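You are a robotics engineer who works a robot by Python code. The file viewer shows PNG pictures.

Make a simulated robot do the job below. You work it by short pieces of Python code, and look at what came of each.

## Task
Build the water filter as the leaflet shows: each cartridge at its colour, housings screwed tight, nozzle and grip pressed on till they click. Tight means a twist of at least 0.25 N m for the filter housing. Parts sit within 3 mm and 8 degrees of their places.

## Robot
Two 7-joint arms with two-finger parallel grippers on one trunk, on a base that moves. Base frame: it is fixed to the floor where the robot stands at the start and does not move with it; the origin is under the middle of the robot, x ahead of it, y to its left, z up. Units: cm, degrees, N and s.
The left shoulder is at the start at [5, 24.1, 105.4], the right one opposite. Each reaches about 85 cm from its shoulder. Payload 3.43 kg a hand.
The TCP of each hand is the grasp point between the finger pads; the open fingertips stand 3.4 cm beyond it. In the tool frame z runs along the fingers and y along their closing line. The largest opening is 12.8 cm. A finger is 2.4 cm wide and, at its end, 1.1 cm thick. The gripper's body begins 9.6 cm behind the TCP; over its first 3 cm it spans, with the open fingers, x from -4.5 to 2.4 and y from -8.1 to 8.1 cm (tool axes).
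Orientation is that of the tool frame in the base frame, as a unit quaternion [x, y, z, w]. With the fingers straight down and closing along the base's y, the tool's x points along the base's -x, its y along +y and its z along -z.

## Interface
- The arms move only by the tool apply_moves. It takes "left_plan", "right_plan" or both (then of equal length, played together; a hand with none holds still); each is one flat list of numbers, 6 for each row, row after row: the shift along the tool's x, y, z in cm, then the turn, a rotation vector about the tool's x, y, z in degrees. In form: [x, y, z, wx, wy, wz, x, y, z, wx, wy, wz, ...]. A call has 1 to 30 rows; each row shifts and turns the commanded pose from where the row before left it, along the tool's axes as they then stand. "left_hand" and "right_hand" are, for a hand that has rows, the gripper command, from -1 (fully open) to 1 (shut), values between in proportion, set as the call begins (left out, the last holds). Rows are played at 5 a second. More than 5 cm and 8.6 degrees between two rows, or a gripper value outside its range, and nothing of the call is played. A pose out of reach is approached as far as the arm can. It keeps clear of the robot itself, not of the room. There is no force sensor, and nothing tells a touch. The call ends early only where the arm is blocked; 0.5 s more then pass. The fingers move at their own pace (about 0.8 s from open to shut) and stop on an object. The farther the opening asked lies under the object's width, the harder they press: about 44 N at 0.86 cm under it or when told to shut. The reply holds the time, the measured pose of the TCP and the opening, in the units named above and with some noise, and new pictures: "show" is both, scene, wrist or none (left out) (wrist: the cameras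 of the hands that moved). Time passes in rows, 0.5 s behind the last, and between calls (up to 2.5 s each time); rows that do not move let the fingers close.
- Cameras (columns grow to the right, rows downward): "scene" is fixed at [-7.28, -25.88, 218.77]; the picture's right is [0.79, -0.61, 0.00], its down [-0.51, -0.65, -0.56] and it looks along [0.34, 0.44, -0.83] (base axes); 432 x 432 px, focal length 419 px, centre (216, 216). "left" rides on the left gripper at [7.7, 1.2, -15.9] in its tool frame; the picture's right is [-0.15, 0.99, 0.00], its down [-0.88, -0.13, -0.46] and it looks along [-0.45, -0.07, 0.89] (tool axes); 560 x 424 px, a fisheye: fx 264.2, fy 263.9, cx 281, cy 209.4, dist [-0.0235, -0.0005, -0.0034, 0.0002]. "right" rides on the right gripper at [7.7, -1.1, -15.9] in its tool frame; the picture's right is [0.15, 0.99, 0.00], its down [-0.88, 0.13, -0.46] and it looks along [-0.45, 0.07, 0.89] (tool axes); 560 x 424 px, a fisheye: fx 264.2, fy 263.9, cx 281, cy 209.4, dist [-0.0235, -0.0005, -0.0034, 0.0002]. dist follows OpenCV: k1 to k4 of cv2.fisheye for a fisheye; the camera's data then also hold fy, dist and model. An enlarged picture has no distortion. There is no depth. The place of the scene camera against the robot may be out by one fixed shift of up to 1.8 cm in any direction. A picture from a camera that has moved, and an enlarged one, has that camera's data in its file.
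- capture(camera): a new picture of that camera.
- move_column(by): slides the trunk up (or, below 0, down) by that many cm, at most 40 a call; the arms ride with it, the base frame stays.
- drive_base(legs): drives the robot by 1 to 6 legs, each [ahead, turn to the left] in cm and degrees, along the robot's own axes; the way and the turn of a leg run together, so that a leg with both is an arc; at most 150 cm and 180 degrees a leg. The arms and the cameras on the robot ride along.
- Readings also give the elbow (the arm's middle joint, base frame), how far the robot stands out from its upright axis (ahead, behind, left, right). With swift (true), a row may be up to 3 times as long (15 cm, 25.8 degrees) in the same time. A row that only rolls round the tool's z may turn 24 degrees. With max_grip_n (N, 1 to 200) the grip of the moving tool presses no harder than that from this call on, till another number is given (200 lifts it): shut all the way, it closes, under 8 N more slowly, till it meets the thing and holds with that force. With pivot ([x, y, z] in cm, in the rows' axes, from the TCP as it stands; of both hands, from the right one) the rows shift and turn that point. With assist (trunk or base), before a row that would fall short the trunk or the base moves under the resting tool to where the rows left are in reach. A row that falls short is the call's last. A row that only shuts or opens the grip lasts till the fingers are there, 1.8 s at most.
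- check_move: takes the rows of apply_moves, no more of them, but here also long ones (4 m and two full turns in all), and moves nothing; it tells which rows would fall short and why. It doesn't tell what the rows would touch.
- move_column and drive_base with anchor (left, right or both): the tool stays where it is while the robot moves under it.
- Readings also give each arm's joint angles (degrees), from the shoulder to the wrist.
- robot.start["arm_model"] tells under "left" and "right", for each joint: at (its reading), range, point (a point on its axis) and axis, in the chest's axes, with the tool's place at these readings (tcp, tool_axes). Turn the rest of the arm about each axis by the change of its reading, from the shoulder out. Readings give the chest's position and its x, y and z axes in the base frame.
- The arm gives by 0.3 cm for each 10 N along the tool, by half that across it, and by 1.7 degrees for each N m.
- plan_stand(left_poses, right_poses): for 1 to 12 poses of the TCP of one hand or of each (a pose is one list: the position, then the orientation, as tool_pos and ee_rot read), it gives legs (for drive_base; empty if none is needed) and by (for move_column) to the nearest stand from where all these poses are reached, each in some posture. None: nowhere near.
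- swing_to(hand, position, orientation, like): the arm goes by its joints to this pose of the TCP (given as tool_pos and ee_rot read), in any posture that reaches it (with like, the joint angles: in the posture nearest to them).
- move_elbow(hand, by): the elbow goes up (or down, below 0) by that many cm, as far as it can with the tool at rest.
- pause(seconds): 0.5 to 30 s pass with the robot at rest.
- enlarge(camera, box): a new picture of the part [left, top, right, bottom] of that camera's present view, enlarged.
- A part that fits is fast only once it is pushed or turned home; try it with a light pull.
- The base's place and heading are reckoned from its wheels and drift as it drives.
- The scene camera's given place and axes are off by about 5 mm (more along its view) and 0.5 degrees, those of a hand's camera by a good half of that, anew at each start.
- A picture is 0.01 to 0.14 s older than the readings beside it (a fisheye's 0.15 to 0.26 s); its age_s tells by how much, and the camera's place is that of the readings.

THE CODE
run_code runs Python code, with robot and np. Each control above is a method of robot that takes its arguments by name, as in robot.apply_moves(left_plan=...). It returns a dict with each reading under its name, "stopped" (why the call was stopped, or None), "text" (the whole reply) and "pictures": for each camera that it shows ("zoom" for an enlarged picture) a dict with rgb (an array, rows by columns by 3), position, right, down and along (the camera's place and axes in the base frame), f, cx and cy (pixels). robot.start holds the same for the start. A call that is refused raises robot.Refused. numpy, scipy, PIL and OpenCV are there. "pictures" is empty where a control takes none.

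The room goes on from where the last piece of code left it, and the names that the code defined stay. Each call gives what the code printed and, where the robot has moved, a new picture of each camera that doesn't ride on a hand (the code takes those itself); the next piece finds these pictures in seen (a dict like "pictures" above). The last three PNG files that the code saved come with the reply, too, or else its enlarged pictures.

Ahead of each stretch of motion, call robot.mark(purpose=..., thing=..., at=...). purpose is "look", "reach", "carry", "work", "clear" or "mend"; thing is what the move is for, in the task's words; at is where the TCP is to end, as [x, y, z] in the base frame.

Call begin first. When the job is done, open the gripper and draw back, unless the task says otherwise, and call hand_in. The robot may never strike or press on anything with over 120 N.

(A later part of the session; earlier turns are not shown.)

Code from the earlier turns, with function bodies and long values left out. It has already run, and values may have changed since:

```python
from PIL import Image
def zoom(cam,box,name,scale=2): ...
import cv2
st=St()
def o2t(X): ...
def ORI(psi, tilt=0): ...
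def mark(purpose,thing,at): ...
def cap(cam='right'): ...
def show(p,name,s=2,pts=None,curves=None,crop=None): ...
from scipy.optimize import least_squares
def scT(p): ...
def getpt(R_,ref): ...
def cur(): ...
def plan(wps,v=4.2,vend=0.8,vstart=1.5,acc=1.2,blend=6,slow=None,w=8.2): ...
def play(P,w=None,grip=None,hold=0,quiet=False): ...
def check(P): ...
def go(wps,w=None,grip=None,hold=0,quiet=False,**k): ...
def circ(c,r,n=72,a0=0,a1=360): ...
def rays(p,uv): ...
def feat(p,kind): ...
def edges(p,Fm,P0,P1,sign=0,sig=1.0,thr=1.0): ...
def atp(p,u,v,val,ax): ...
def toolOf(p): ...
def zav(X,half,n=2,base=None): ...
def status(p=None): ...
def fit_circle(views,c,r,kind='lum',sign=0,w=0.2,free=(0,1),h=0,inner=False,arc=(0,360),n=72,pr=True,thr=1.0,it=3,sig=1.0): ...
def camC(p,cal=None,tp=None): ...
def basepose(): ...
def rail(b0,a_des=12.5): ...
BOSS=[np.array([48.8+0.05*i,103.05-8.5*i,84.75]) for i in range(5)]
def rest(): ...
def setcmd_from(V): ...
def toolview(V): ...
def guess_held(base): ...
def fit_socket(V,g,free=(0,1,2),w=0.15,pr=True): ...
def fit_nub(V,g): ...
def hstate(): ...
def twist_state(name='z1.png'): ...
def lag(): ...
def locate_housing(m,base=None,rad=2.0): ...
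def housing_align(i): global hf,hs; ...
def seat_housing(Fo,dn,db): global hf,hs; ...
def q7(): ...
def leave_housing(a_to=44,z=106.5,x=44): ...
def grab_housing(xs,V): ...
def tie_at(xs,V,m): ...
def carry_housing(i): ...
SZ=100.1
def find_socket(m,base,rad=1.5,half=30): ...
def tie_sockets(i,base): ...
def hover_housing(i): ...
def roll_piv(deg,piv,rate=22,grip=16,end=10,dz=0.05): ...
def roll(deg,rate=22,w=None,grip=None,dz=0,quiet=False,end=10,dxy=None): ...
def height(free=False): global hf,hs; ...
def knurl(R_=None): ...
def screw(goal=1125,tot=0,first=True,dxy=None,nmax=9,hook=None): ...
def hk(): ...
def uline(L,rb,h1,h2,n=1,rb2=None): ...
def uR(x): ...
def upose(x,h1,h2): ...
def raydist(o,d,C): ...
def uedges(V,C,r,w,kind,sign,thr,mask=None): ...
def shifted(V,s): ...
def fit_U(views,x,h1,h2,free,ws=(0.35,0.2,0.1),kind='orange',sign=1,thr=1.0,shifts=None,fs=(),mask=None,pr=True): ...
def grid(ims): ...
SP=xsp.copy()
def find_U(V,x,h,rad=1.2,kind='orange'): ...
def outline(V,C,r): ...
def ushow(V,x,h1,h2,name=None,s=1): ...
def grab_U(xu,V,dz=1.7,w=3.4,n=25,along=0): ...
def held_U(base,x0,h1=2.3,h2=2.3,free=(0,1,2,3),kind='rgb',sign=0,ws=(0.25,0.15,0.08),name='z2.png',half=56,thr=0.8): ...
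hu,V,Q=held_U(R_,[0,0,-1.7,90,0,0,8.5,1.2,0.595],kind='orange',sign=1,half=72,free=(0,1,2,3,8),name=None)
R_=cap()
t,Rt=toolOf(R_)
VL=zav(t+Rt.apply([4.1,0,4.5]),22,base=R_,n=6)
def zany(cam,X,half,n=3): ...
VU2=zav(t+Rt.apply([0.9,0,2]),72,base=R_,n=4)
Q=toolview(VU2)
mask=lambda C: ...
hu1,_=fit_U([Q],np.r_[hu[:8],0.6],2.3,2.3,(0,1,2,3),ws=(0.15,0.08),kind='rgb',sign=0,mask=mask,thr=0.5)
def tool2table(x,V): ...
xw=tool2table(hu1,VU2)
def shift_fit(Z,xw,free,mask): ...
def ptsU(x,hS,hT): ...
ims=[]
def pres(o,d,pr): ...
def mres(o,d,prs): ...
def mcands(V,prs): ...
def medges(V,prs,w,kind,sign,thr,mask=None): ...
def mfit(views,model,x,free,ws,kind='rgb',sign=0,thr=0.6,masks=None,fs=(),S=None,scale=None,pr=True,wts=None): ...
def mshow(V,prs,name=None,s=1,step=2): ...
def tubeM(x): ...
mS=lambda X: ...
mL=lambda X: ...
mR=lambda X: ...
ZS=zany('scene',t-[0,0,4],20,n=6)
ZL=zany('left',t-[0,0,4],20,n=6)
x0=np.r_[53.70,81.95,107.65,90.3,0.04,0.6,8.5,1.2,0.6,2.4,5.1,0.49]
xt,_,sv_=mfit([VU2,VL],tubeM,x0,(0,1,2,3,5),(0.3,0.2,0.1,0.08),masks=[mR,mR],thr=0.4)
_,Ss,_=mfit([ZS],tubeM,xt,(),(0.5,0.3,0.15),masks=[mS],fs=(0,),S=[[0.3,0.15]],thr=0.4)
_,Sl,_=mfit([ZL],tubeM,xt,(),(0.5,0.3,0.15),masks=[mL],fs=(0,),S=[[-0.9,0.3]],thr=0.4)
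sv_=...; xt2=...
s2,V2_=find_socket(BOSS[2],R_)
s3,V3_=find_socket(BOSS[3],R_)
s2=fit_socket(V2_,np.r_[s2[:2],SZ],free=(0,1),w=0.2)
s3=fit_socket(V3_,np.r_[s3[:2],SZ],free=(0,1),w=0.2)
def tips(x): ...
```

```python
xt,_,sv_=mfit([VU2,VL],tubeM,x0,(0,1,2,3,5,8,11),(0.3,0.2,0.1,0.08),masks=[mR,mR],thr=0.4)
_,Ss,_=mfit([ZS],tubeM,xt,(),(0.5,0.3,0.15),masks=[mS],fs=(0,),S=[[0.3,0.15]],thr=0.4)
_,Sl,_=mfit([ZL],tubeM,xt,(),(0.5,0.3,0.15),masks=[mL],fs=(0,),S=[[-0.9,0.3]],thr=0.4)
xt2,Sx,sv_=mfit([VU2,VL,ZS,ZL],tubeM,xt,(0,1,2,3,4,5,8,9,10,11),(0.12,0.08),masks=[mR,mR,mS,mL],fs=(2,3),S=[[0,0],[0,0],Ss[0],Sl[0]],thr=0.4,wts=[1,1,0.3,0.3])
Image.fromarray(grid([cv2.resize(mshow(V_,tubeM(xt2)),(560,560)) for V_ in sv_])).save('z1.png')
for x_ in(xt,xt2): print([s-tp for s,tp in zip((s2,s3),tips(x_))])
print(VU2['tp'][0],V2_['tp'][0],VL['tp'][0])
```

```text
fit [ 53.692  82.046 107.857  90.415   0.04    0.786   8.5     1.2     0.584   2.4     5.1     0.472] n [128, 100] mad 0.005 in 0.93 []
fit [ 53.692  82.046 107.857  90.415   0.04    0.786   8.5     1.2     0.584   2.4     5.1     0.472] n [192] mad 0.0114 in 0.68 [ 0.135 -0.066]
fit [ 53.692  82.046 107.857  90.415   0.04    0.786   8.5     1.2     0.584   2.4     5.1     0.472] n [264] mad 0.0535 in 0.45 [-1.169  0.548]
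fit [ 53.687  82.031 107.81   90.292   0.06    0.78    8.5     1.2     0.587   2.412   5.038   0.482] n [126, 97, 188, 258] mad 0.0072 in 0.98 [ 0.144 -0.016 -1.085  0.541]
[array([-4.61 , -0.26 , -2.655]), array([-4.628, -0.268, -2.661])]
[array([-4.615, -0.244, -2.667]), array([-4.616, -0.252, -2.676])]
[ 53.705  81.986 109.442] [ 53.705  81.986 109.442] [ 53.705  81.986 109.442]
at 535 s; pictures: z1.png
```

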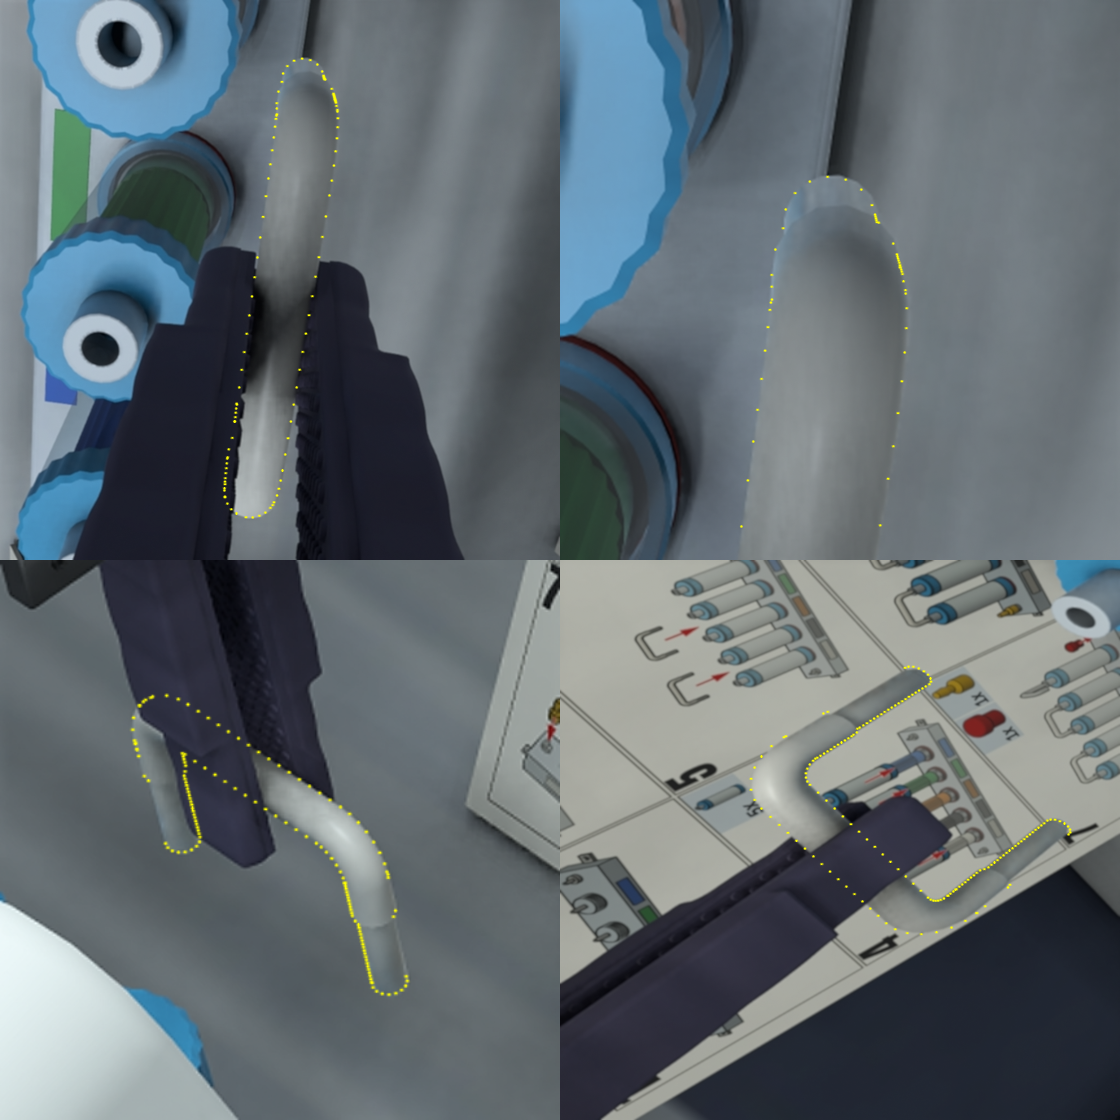

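```python
def table2tool(x,V):
    t,Rt=V['tp'];Rq=ORI(90)*Rt.inv();y=np.array(x,float);y[:3]=Rq.apply(x[:3]-t);y[3:6]=(Rq*uR(x)).as_euler('ZYX',degrees=True);return y
hT=table2tool(xt2,VU2);print(hT)
c=cur()[0];tg=c+[-4.615,-0.244,-2.05]
go([[tg[0],tg[1],c[2]-0.7],list(tg)],blend=1.2,vend=0.6,v=3);rest()
def tube_check(base,i,hT,name='z1.png'):
    t,Rt=toolOf(base);V=zav(t+Rt.apply([4.0,0,6.5]),24,base=base,n=5);xw=tool2table(hT,V)
    mR=lambda X:(X[:,1]>xw[1]+4.0)&(X[:,2]<xw[2]-1.5)
    xw,_,_=mfit([V],tubeM,xw,(0,1),(0.08,0.05),masks=[mR],thr=0.4)
    g=np.r_[tips(xw)[0][:2],SZ]
    so=fit_circle([V],g,1.101,kind='blue',sign=1,w=0.25,arc=(-25,205),h=0,n=90);sh=fit_circle([V],so[:3],0.56,kind='lum',sign=1,w=0.06,arc=(35,145),n=40)
    print('outer-tip',so[:3]-tips(xw)[0],'hole-tip',sh[:3]-tips(xw)[0])
    show(V,name,2,curves=[mcands(V,tubeM(xw))[::2],circ(so[:3],1.101,50),circ(so[:3],0.56,24)]);return xw,so
xw,so=tube_check(cap(),2,hT)
```

```text
[-0.012  0.046 -1.633 89.938  0.02   0.614  8.5    1.2    0.587  2.412  5.038  0.482]
t 535.8 stop None | tcp [ 49.079  81.638 107.47 ] psi 90.28 zaxis(deg) [-0.072  0.089] w 1.07 | q [100.7, 40.0, -91.4, 55.8, -86.1, 99.1, 15.4] elbow [ 55.387  52.477 126.28 ] | base [12.137 23.053] 89.6 chest [ 12.588  23.202 121.61 ]
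   rows 4 err [-0.031  0.082  0.02 ] [ 0.089  0.072 -0.017]
fit [ 49.032  81.702 105.953  90.29    0.022   0.863   8.5     1.2     0.587   2.412   5.038   0.482] n [51] mad 0.0087 in 0.98 []
circle [ 48.894  85.961 100.1     1.101   0.   ] n 90 mad 0.0037 in 0.92
circle [ 48.892  85.956 100.1     0.56    0.   ] n 40 mad 0.0007 in 1.0
outer-tip [-0.041  0.011 -0.813] hole-tip [-0.042  0.006 -0.813]
at 536 s; pictures: scene, z1.png
```

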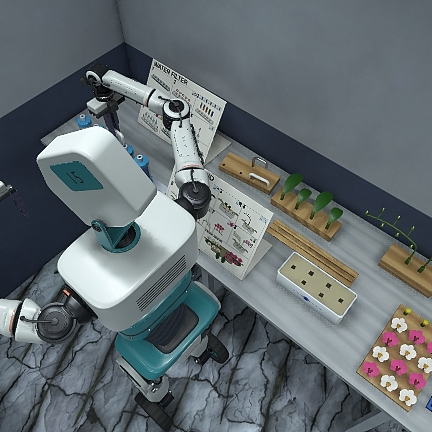

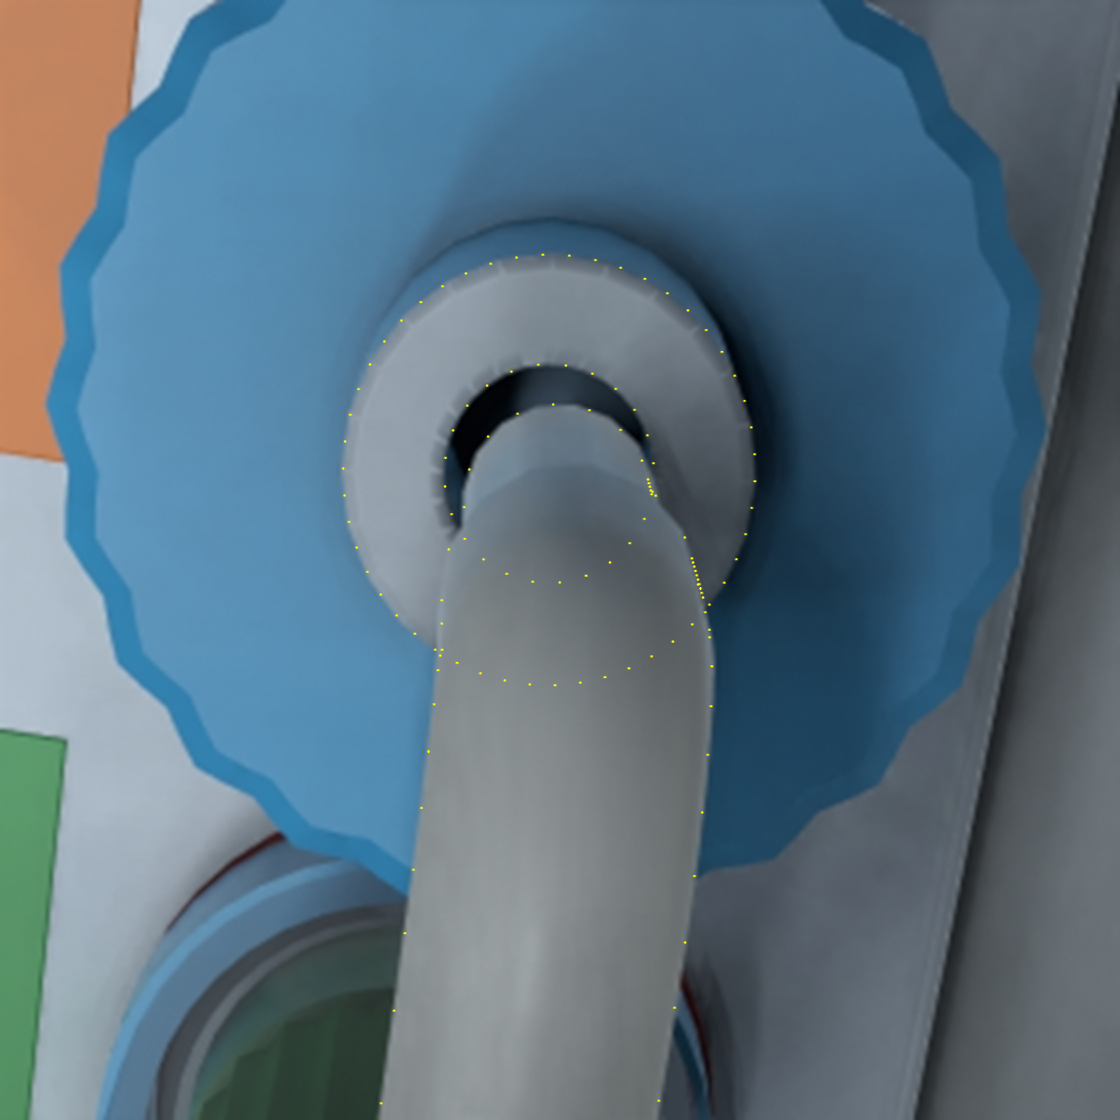

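```python
c=cur()[0];gap=0.75;tg=c+[-0.04,0.005,-(gap+2.63+0.1)];mark('work','tube',tg)
go([[tg[0],tg[1],c[2]-0.3],list(tg)],v=0.7,vend=0.4,vstart=0.4,acc=0.2,blend=0.15);rest()
R_=cap();status(R_);t,Rt=toolOf(R_)
VL=zav(t+Rt.apply([4.0,0,4.5]),28,base=R_,n=4);ZL=zany('left',t-[0,0,4],18,n=4)
xw=tool2table(hT,VL)
Image.fromarray(np.hstack([mshow(VL,tubeM(xw)),show(ZL,None,1)])).save('z1.png')
```

```text
t 537.9 stop None | tcp [ 48.887  81.649 104.99 ] psi 90.28 zaxis(deg) [-0.128  0.339] w 1.07 | q [97.9, 40.9, -91.5, 57.5, -86.8, 96.0, 16.2] elbow [ 55.74   52.504 125.16 ] | base [12.137 23.053] 89.6 chest [ 12.551  23.077 121.63 ]
   rows 6 err [-0.183  0.088  1.02 ] [ 0.339  0.128 -0.017]
camtool [ 48.901  81.679 104.913] -cmd [-0.169  0.118  0.943] [ 0.35   0.003 -0.148]  read-cmd [-0.183  0.088  1.02 ] [ 0.322 -0.033 -0.017]
at 538 s; pictures: scene, z1.png
```

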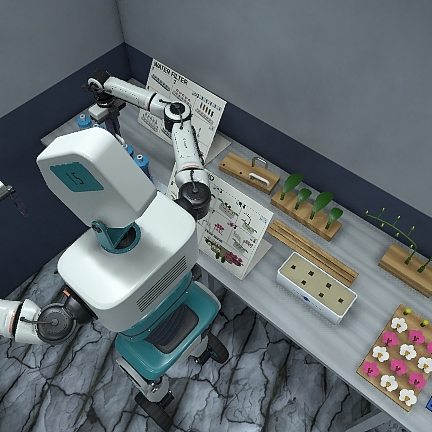

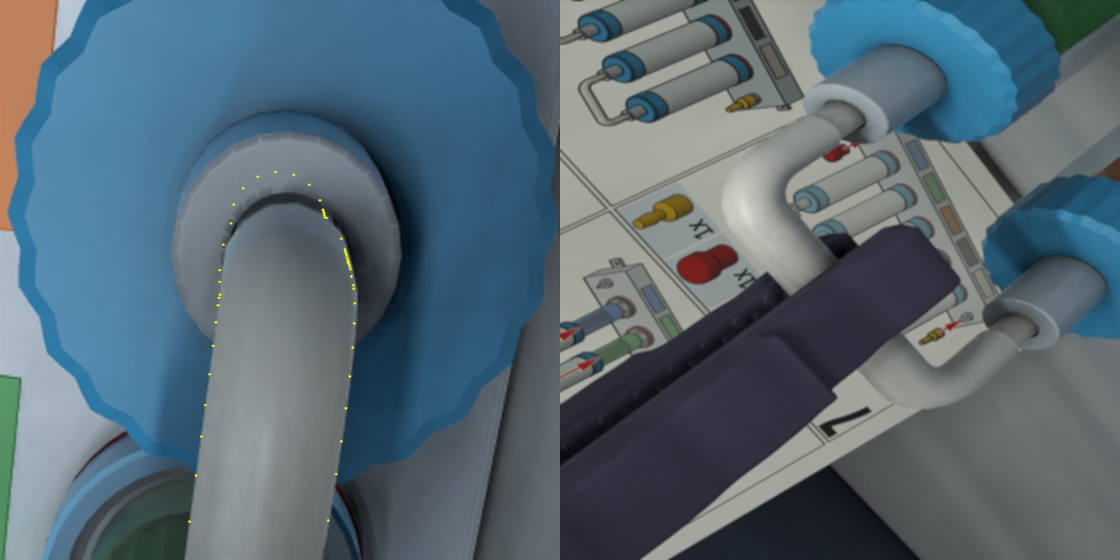

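```python
X=atp(ZL,40,85,81,0);print(X)
ZF=zany('left',X,9,n=6);show(ZF,'z1.png',2)
Sc=scT(cap('scene'));zoom('scene',[158,124,186,152],'z2.png')
```

```text
[81.    83.796 83.432]
at 538 s; pictures: z1.png, z2.png
```

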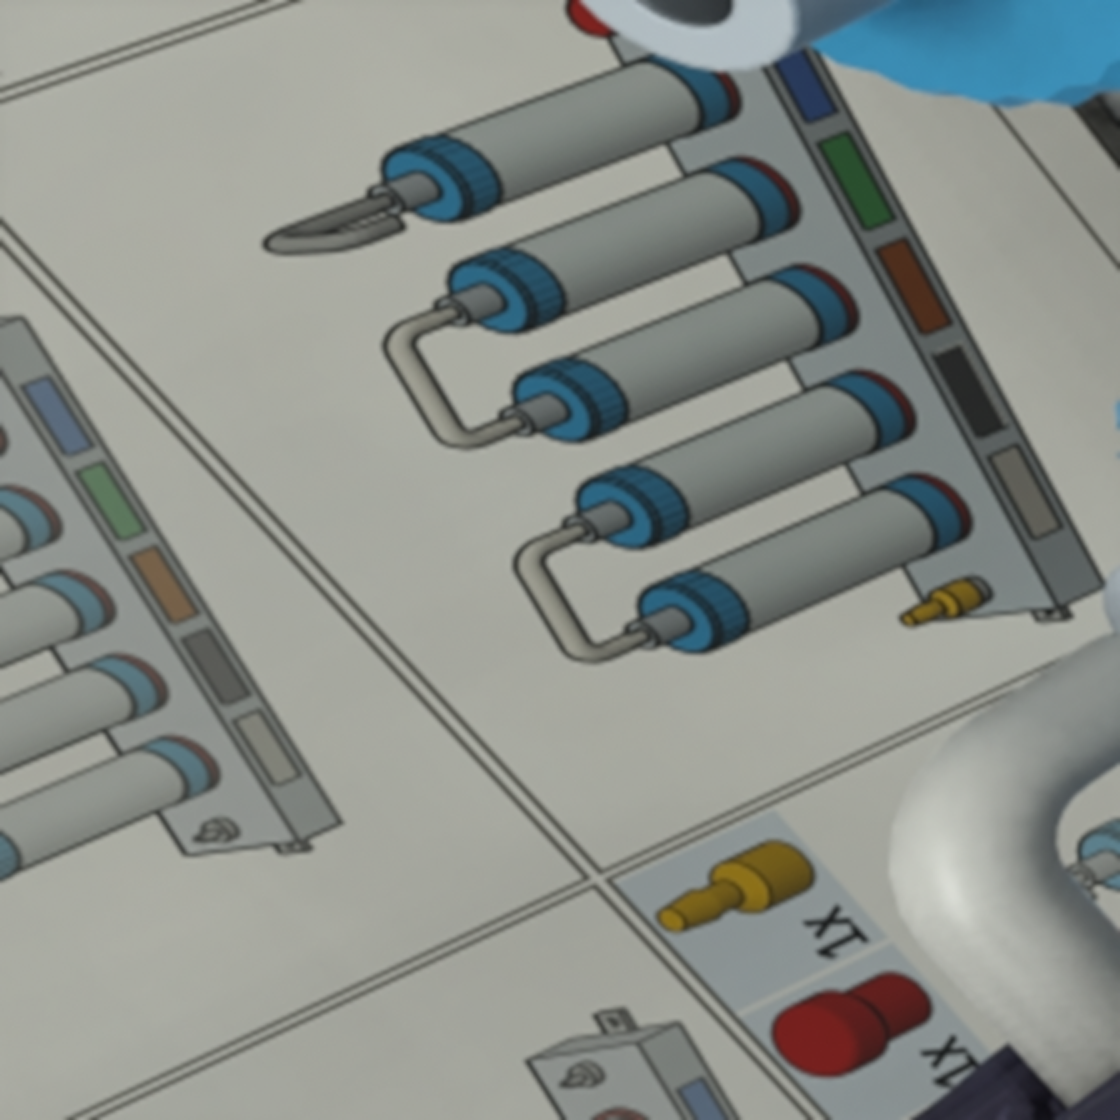

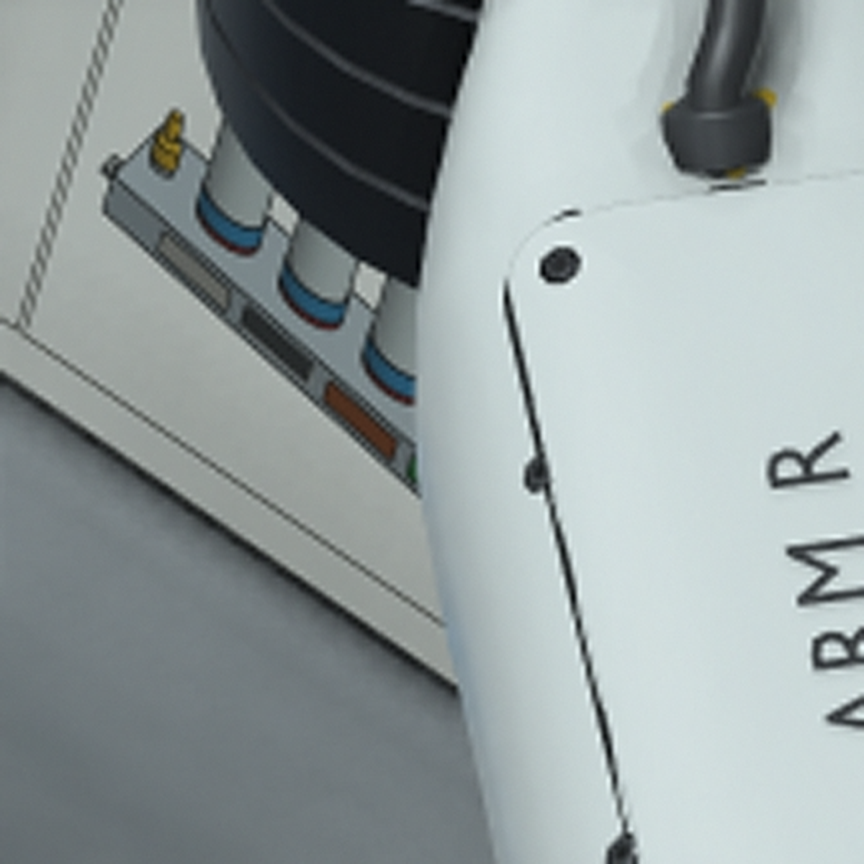

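```python
def release(name,up,w=3.6,at=None):
    c=cur();mark('clear',name,at if at is not None else c[0]+[0,0,4]);play([(c[0]+[0,0,up],c[1],st.psi)],w=w)
    if st.r['right_gripper_width']<w-0.8: rest()
release('tube',0.9)
T2=np.r_[80.34,34.72,85.88,97.6,0,0,8.5,1.2,0.595]
c=cur()[0];mark('reach','tube',[T2[0],T2[1],87.6])
P=plan([[c[0],c[1],108.7],[67,70,108,92,0],[78,47,101,96,0],[T2[0],T2[1],98,T2[3],0],[T2[0],T2[1],94,T2[3],0]],blend=[1.6,10,8,3],vend=1.2,vstart=1.8);check(P)
print(np.round([np.r_[p[0],p[2]] for p in P],1));play(P);rest()
R_=cap();show(camC(R_),'z1.png',2)
```

```text
t 539.2 stop None | tcp [ 48.917  81.55  104.86 ] psi 90.28 zaxis(deg) [ 0.233 -0.106] w 3.57 | q [98.1, 40.8, -91.7, 57.8, -87.0, 96.4, 16.5] elbow [ 55.389  52.293 125.22 ] | base [12.137 23.053] 89.6 chest [ 12.634  23.131 121.71 ]
   rows 1 err [-0.153 -0.011 -0.01 ] [-0.106 -0.234 -0.017]
18 rows: every row is in reach
[[ 49.1  81.6 107.2  90.3]
 [ 51.2  80.2 108.6  90.5]
 [ 54.6  78.  108.5  90.8]
 [ 57.9  75.8 108.4  91.1]
 [ 61.3  73.5 108.2  91.5]
 [ 64.3  70.9 107.8  91.9]
 [ 67.   68.  107.1  92.4]
 [ 69.3  64.7 106.3  92.9]
 [ 71.2  61.3 105.4  93.5]
 [ 72.8  57.8 104.3  94.1]
 [ 74.5  54.3 103.2  94.7]
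 [ 76.1  50.7 102.2  95.3]
 [ 77.5  47.1 101.1  95.9]
 [ 78.6  43.3 100.1  96.5]
 [ 79.4  39.5  99.2  97. ]
 [ 80.1  35.9  98.   97.4]
 [ 80.3  34.7  95.7  97.6]
 [ 80.3  34.7  94.   97.6]]
t 543.3 stop None | tcp [80.087 34.501 93.93 ] psi 97.07 zaxis(deg) [0.084 0.077] w 3.57 | q [105.0, 129.0, -100.3, 95.1, -99.1, 92.2, -40.6] elbow [ 62.025  10.74  117.02 ] | base [12.137 23.053] 89.6 chest [ 12.533  23.091 121.67 ]
   rows 18 err [-0.253 -0.219 -0.07 ] [ 0.078 -0.084 -0.533]
at 544 s; pictures: scene, z1.png
```

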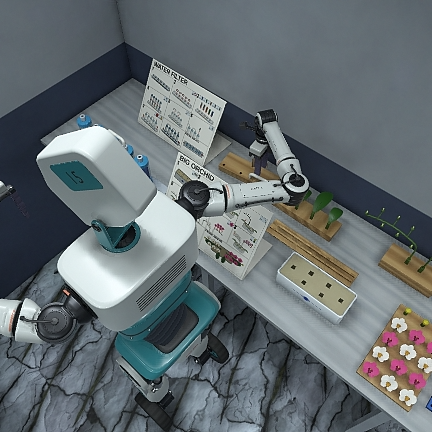

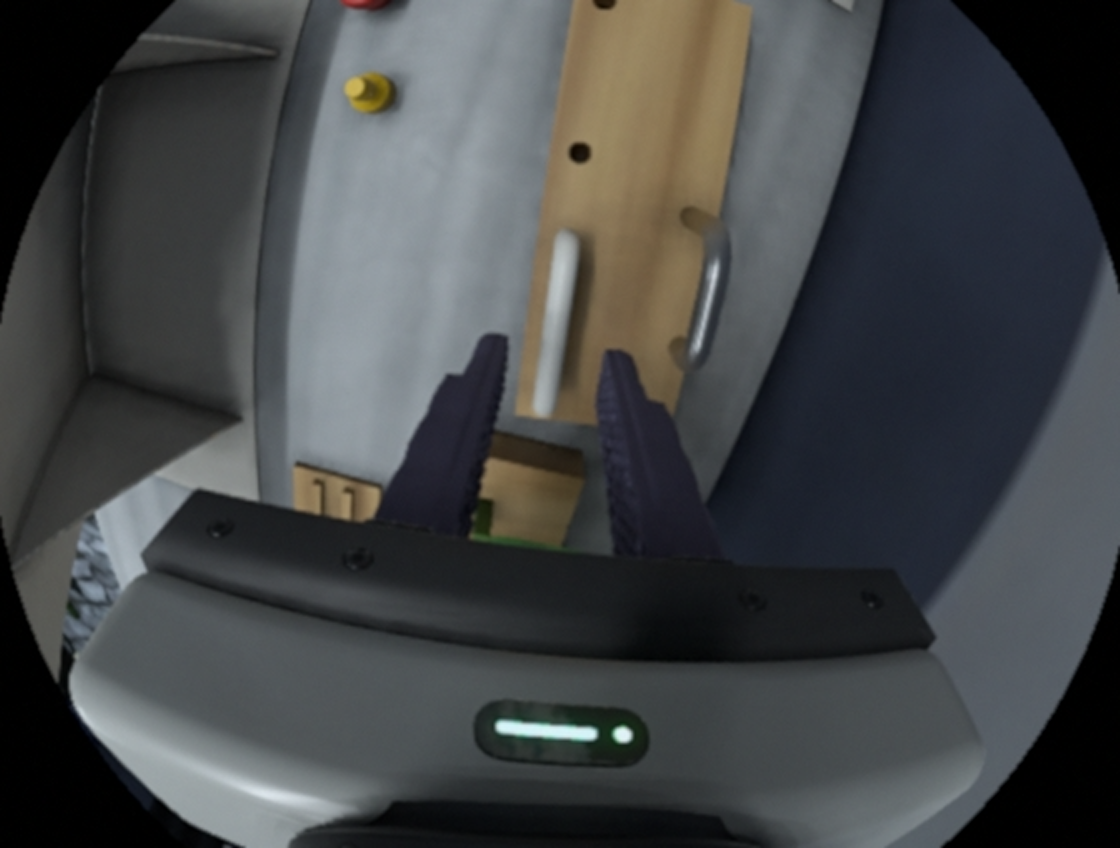

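```python
status(R_)
VU=zav(T2[:3],62,base=R_,n=3)
xu=find_U(VU,T2,2.3);xu,_=fit_U([VU],xu,2.3,2.3,(0,1,3,8),ws=(0.2,0.1))
VSP=zav(SP[:3]-[0,-0.5,2.5],56,base=R_,n=5);VNZ3=zav([67.4,44.8,82],22,base=R_,n=4)
Image.fromarray(np.hstack([ushow(VU,xu,2.3,2.3),ushow(VSP,SP,6,2.7)])).save('z2.png')
Z=zany('scene',[60,15,112],45,n=1);show(Z,'z1.png',2,pts=[[57.4,13,106.4],[57.4,55.4,106.4],o2t(st.r['right_elbow'])])
```

```text
camtool [80.094 34.727 94.012] -cmd [-0.246  0.007  0.012] [ 0.161 -0.094 -0.58 ]  read-cmd [-0.239 -0.201 -0.04 ] [ 0.078 -0.084 -0.533]
U [80.122 34.713 85.88  97.475  0.     0.     8.5    1.2    0.586] n [155] mad 0.002 in 0.91 []
at 544 s; pictures: z2.png, z1.png
```

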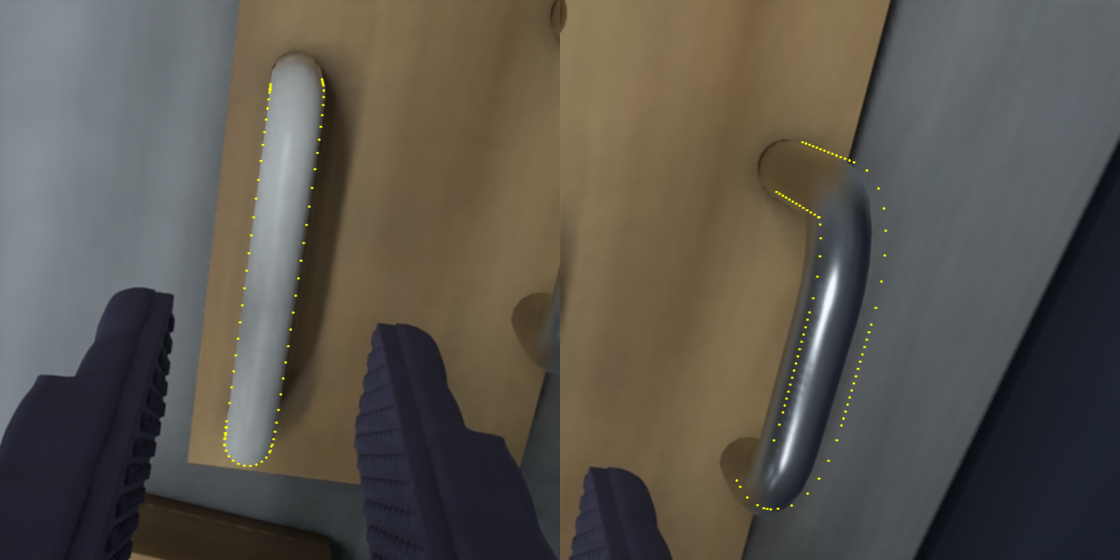

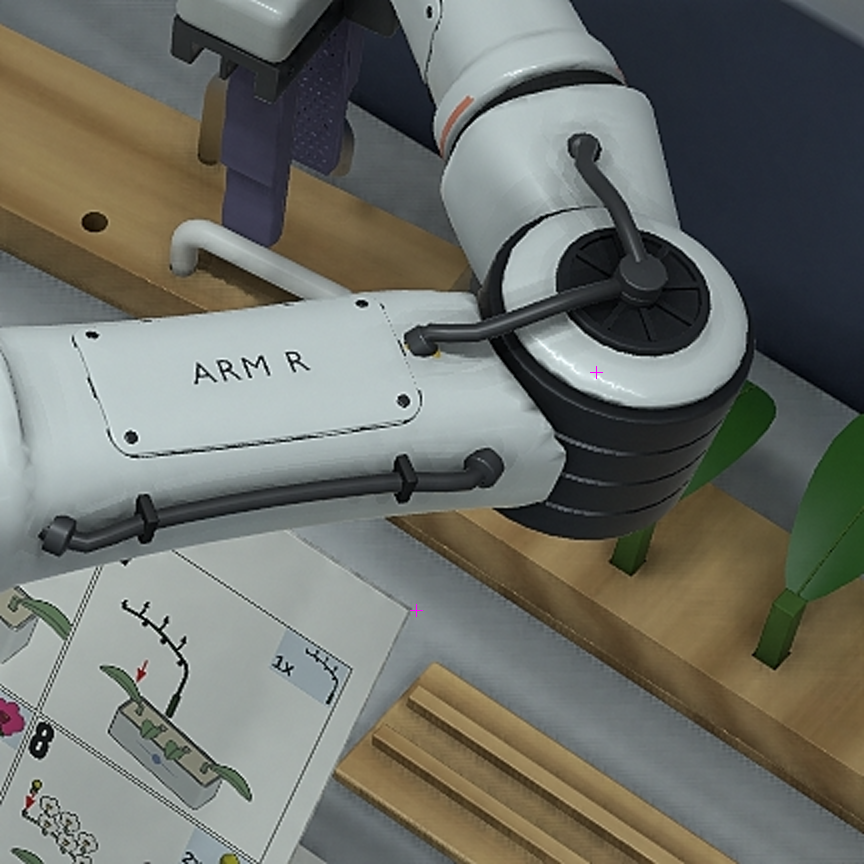

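```python
grab_U(xu,VU,dz=1.65);rest()
R_=cap();status(R_)
hu,V,Q=held_U(R_,[0,0,-1.65,90,0,0,8.5,1.2,0.587],kind='orange',sign=1,half=72,free=(0,1,3))
```

```text
rel [ 0.028 -0.015 -8.132] psi 97.95425462806023
4 rows: every row is in reach
t 546.6 stop None | tcp [80.111 34.568 87.6  ] psi 97.57 zaxis(deg) [-0.078  0.084] w 1.06 | q [108.5, 128.8, -112.7, 91.8, -101.7, 82.5, -41.8] elbow [ 62.023  11.16  115.27 ] | base [12.137 23.053] 89.6 chest [ 12.58   23.214 121.91 ]
   rows 1 err [-0.257 -0.138  0.082] [ 0.084  0.078 -0.38 ]
camtool [80.239 34.504 87.474] -cmd [-0.13  -0.201 -0.043] [ 0.017  0.094 -0.427]  read-cmd [-0.247 -0.14   0.082] [ 0.168  0.156 -0.314]
U [ 0.009  0.064 -1.65  90.164  0.     0.     8.5    1.2    0.587] n [75] mad 0.0048 in 0.8 []
at 547 s; pictures: scene, z2.png
```

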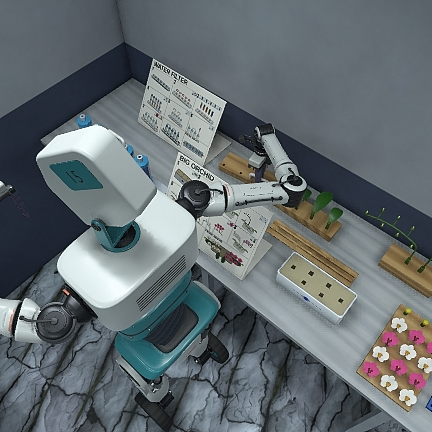

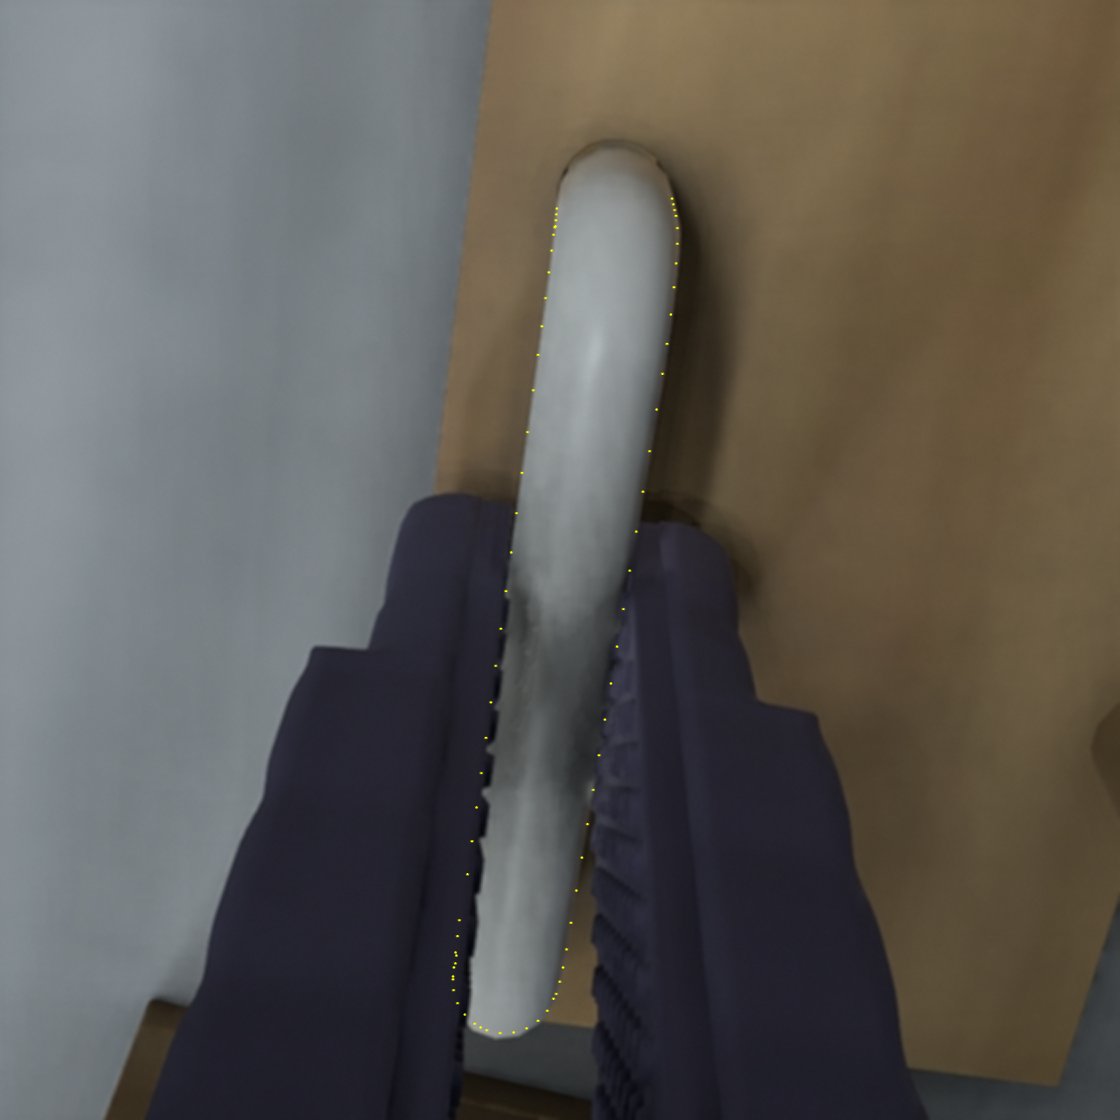

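```python
c=cur()[0];M=(BOSS[0]+BOSS[1])/2;mark('carry','tube',[M[0],M[1],105])
P=plan([[c[0],c[1],c[2]+8],[75,53,103.5,94,0],[66,70,109.5,91,0],[M[0]+5,79,109.5,90.3,0]],blend=[3,8,8],vstart=0.8,acc=0.8,vend=1.5);check(P)
print(np.round([np.r_[p[0],p[2]] for p in P],1));play(P)
rail(basepose()[1]+M[1]-79+0.3);rest()
R_=cap();t,Rt=toolOf(R_);VH_=zav(t+Rt.apply([0.8,-1.5,4]),90,base=R_,n=2);show(VH_,'z1.png',2,pts=[np.r_[b_[:2],SZ] for b_ in BOSS])
```

```text
18 rows: every row is in reach
[[ 80.4  34.7  88.7  98. ]
 [ 80.4  34.7  90.7  98. ]
 [ 80.3  34.8  93.4  97.9]
 [ 79.8  36.6  96.3  97.5]
 [ 78.8  40.2  97.9  96.8]
 [ 77.7  43.9  99.5  96. ]
 [ 76.6  47.6 101.1  95.2]
 [ 75.3  51.2 102.6  94.4]
 [ 73.8  54.8 104.1  93.7]
 [ 72.2  58.3 105.4  93.1]
 [ 70.3  61.8 106.6  92.4]
 [ 68.4  65.3 107.8  91.8]
 [ 66.1  68.6 108.7  91.3]
 [ 63.3  71.6 109.3  90.9]
 [ 60.2  74.3 109.5  90.7]
 [ 57.4  76.3 109.5  90.5]
 [ 55.3  77.9 109.5  90.4]
 [ 53.8  79.  109.5  90.3]]
t 551.2 stop None | tcp [ 53.705  78.973 109.51 ] psi 90.12 zaxis(deg) [-0.072  0.089] w 1.06 | q [104.1, 47.2, -92.6, 59.8, -85.5, 101.4, 12.4] elbow [ 58.295  49.719 127.   ] | base [12.137 23.053] 89.6 chest [ 12.518  23.165 121.45 ]
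   rows 18 err [-0.12  -0.027  0.01 ] [ 0.089  0.072 -0.178]
drive 20.1 0
t 553.0 stop None | tcp [ 53.711  98.871 109.48 ] psi 90.12 zaxis(deg) [ 0.233 -0.106] w 1.06 | q [104.1, 47.0, -92.7, 59.6, -85.7, 101.5, 12.4] elbow [ 58.19  69.62 126.96] | base [12.656 42.912] 89.9 chest [ 12.655  42.953 121.38 ]
at 554 s; pictures: scene, z1.png
```

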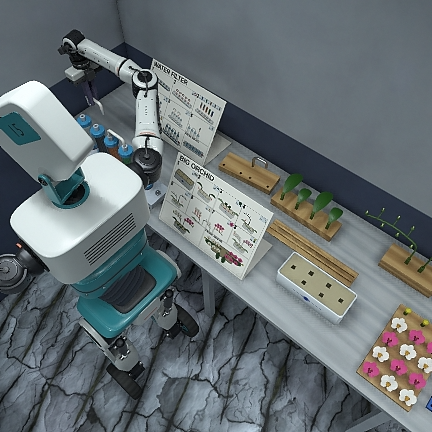

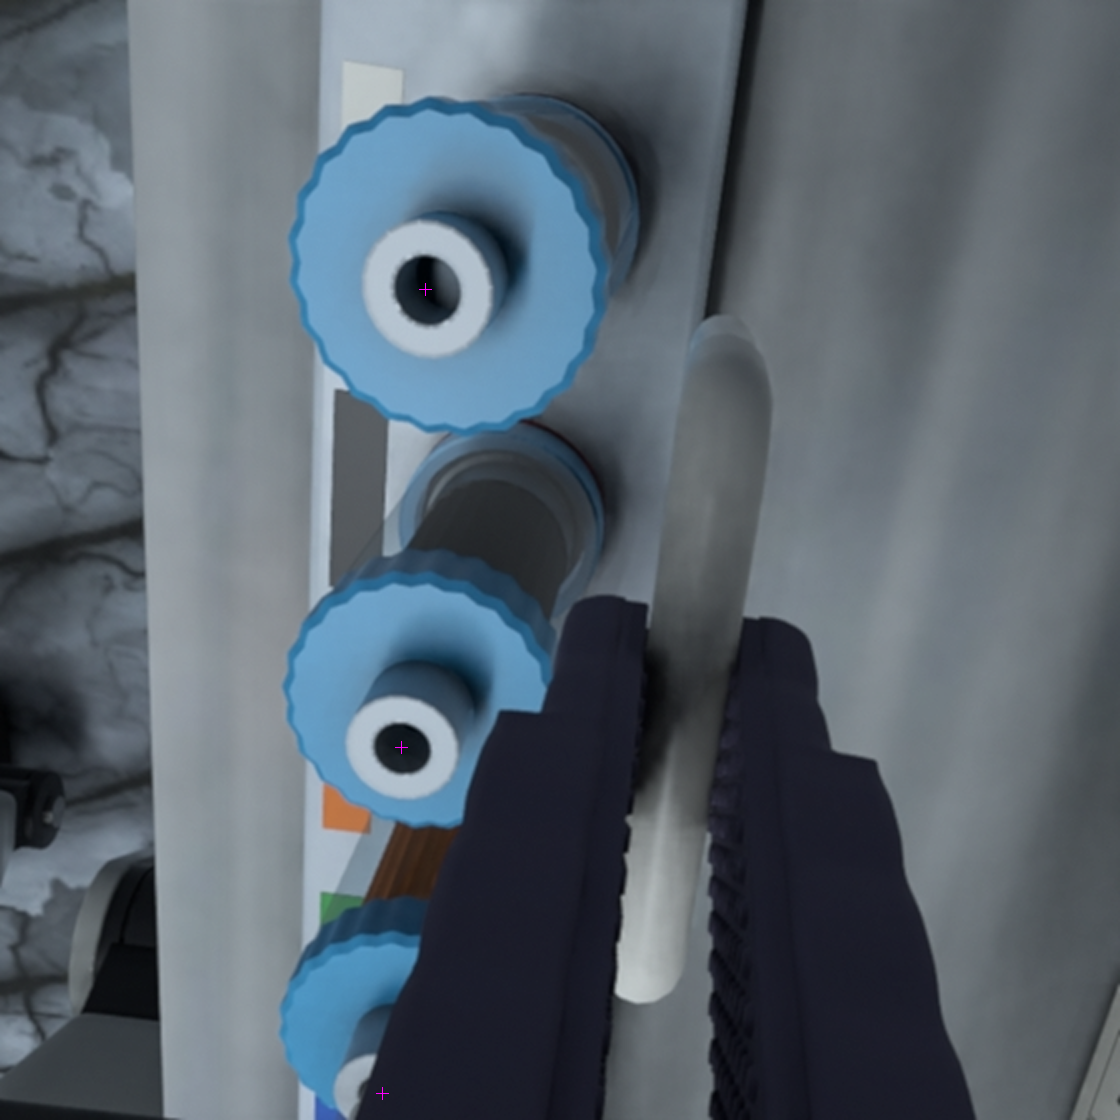

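```python
VU2=zav(t+Rt.apply([0.9,0,2]),72,base=R_,n=4);VL=zav(t+Rt.apply([4.1,0,4.5]),22,base=R_,n=6)
x0=tool2table(hT,VU2)
mR=lambda X:(X[:,1]>x0[1]+1.9)|((X[:,1]<x0[1]-3.0)&(X[:,0]>x0[0]-0.3))
xt,_,sv_=mfit([VU2,VL],tubeM,x0,(0,1,2,3,5),(0.2,0.1,0.08),masks=[mR,mR],thr=0.3)
s0,V0_=find_socket(BOSS[0],R_);s1,V1_=find_socket(BOSS[1],R_)
s0=fit_socket(V0_,np.r_[s0[:2],SZ],free=(0,1),w=0.2);s1=fit_socket(V1_,np.r_[s1[:2],SZ],free=(0,1),w=0.2);print(np.linalg.norm(s0-s1))
print([s-tp for s,tp in zip((s0,s1),tips(xt))]);hT2=table2tool(xt,VU2);print(hT2)
VS3=zav([48.75,110,84.2],24,base=R_,n=4)
Image.fromarray(grid([mshow(VU2,tubeM(xt)),mshow(VL,tubeM(xt)),show(VS3,None,1,pts=[[48.75,109.85,84.9]]),show(V0_,None,1,curves=[circ(s0,0.56,24),circ(s0,1.1,40)])])).save('z1.png')
```

```text
fit [ 53.749  99.003 107.837  90.211  -0.057  -0.417   8.5     1.2     0.587   2.412   5.038   0.482] n [130, 101] mad 0.0064 in 0.9 []
socket [ 48.816 103.021  99.956] n 132 mad 0.0015
socket [48.848 94.457 99.941] n 132 mad 0.0016
socket [ 48.842 103.044 100.1  ] n 132 mad 0.0043
socket [ 48.874  94.537 100.1  ] n 132 mad 0.0043
8.507226354379924
[array([-4.928, -0.214, -2.703]), array([-4.927, -0.221, -2.695])]
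[-0.001  0.033 -1.598 90.139  0.019 -0.134  8.5    1.2    0.587  2.412  5.038  0.482]
at 554 s; pictures: z1.png
```

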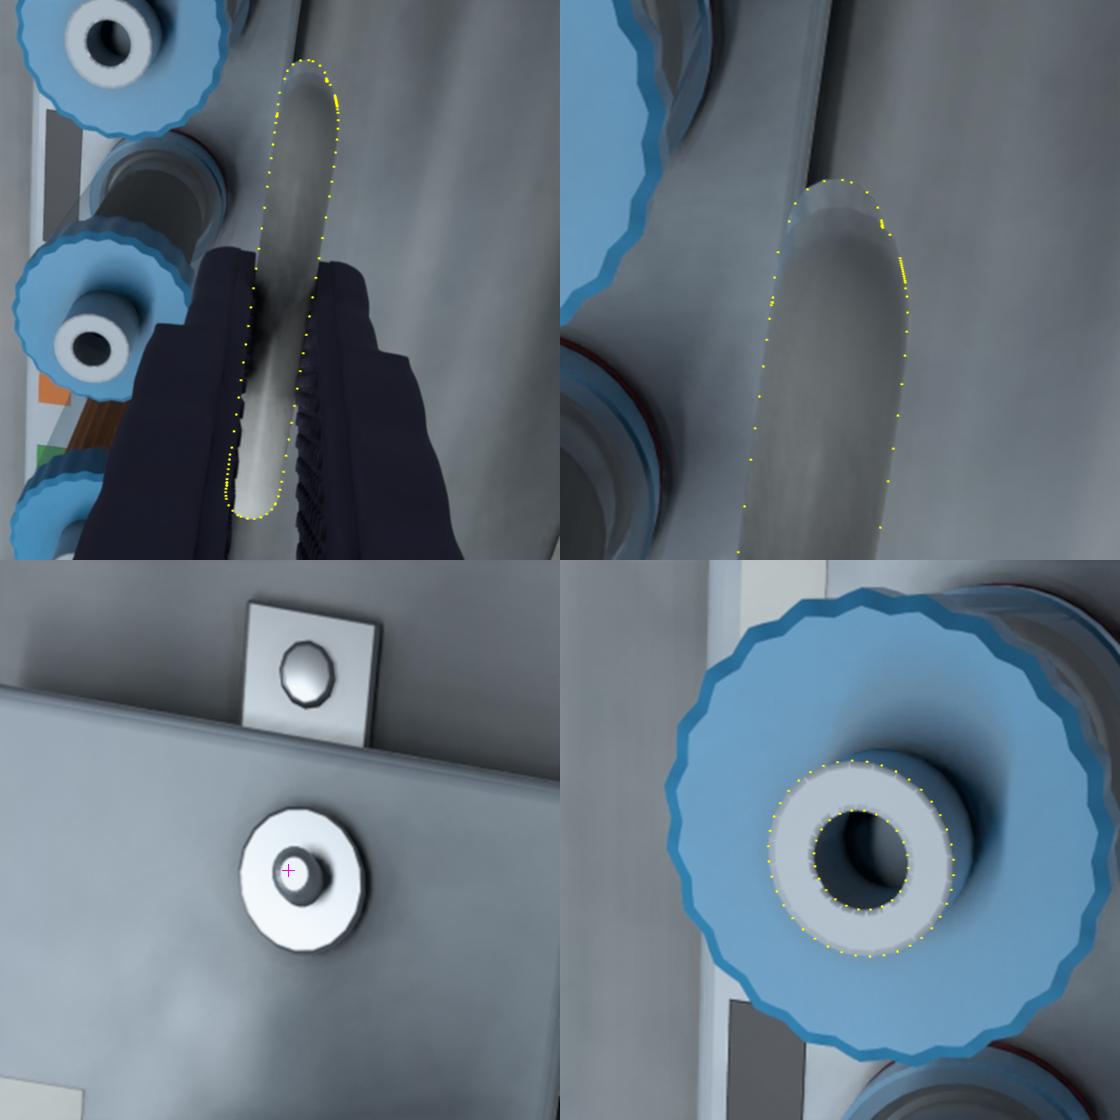

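```python
def setcmd_vert(V):
    setcmd_from(V);p,R=st.cmd;psi,_=getpt(R,st.psi);st.psi=psi;st.cmd=(p,ORI(psi))
setcmd_vert(VU2);print(st.psi)
c=cur()[0];tg=c+[-4.95,-0.21,-2.05]
go([[tg[0],tg[1],c[2]-0.7],list(tg)],blend=1.2,vend=0.6,v=3);rest()
xw,so=tube_check(cap(),0,hT2)
```

```text
90.14700297414623
t 555.4 stop None | tcp [ 48.836  98.501 107.37 ] psi 90.12 zaxis(deg) [ 0.233 -0.106] w 1.06 | q [101.8, 46.2, -92.1, 67.7, -85.0, 99.1, 21.4] elbow [ 57.786  70.126 126.05 ] | base [12.657 42.963] 89.9 chest [ 12.653  42.944 121.39 ]
   rows 4 err [ 0.059 -0.213 -0.058] [-0.106 -0.233 -0.025]
fit [ 48.86   98.642 105.913  90.173   0.065  -0.379   8.5     1.2     0.587   2.412   5.038   0.482] n [54] mad 0.0059 in 1.0 []
circle [ 48.838 102.96  100.1     1.101   0.   ] n 90 mad 0.0036 in 0.93
circle [ 48.834 102.955 100.1     0.56    0.   ] n 40 mad 0.001 in 1.0
outer-tip [-0.042  0.074 -0.769] hole-tip [-0.046  0.069 -0.769]
at 556 s; pictures: scene, z1.png
```

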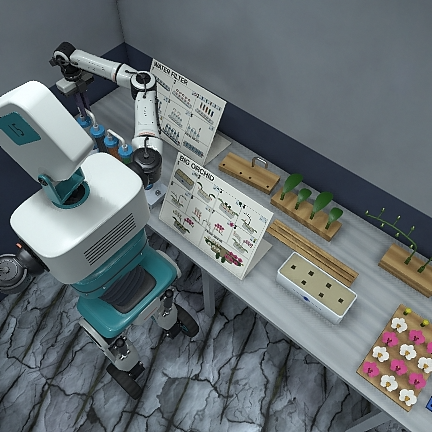

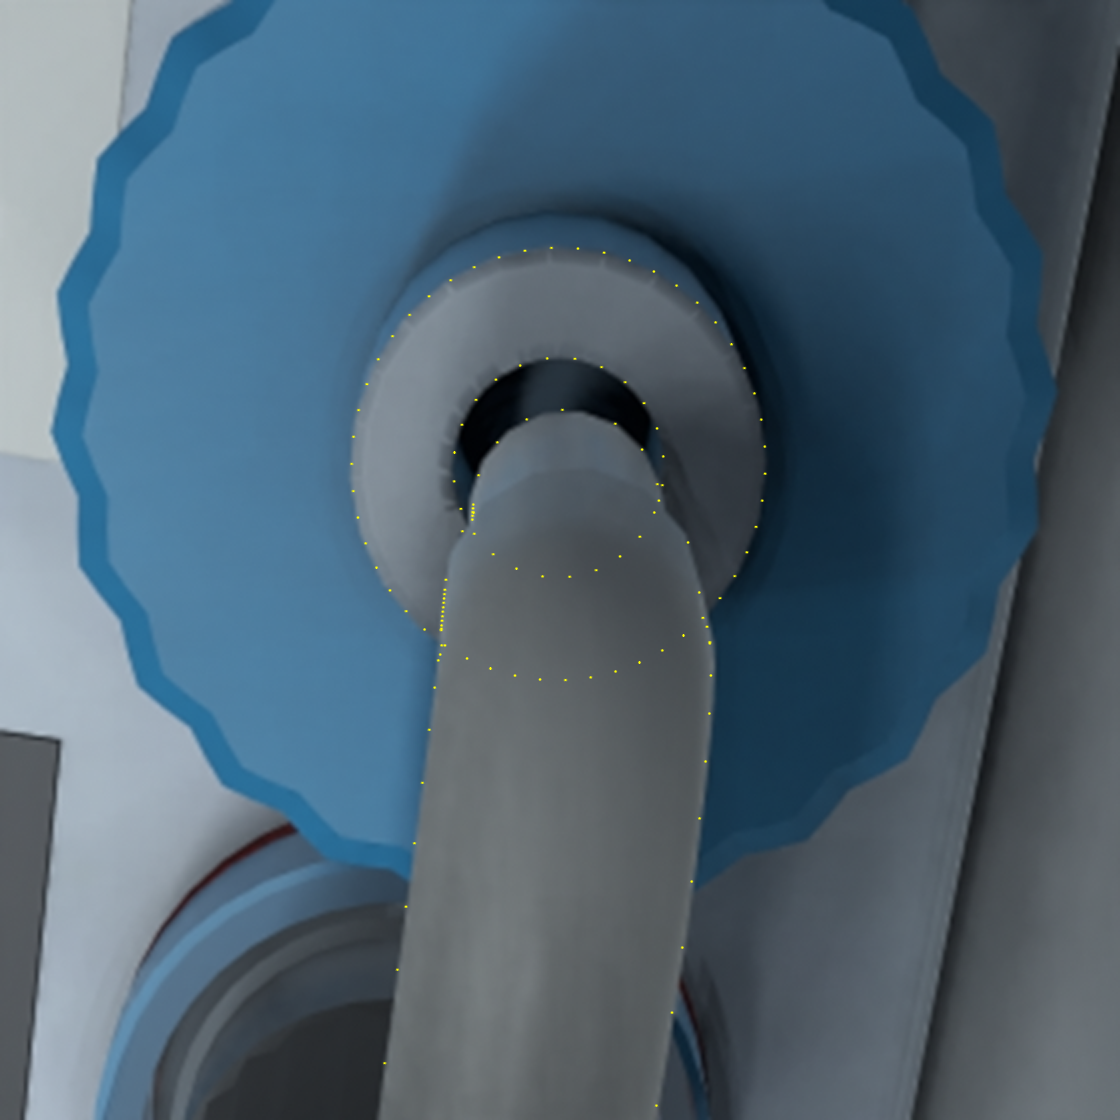

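```python
c=cur()[0];gap=0.72;tg=c+[-0.045,0.07,-(gap+1.8+0.6)];mark('work','tube',tg+[0,0,0.6])
go([[tg[0],tg[1],c[2]-0.3],list(tg)],v=0.7,vend=0.4,vstart=0.35,acc=0.2,blend=0.15);rest()
R_=cap();status(R_);t,Rt=toolOf(R_)
VL=zav(t+Rt.apply([4.0,0,4.5]),28,base=R_,n=4);ZL=zany('left',t-[0,0,4],18,n=4)
xw=tool2table(hT2,VL);print(tips(xw))
Image.fromarray(np.hstack([mshow(VL,tubeM(xw)),show(ZL,None,1)])).save('z1.png')
```

```text
t 557.3 stop None | tcp [ 48.934  98.623 105.11 ] psi 90.12 zaxis(deg) [0.195 0.306] w 1.06 | q [99.1, 46.7, -92.4, 68.7, -85.9, 96.2, 21.7] elbow [ 57.897  70.306 124.83 ] | base [12.657 42.963] 89.9 chest [ 12.619  42.879 121.6  ]
   rows 6 err [ 0.202 -0.161  0.802] [ 0.306 -0.195 -0.025]
camtool [ 48.818  98.7   105.053] -cmd [ 0.086 -0.084  0.745] [ 0.167 -0.252 -0.116]  read-cmd [ 0.202 -0.161  0.802] [ 0.306 -0.195 -0.025]
[array([ 48.846, 103.001,  98.427]), array([48.871, 94.501, 98.405])]
at 558 s; pictures: scene, z1.png
```

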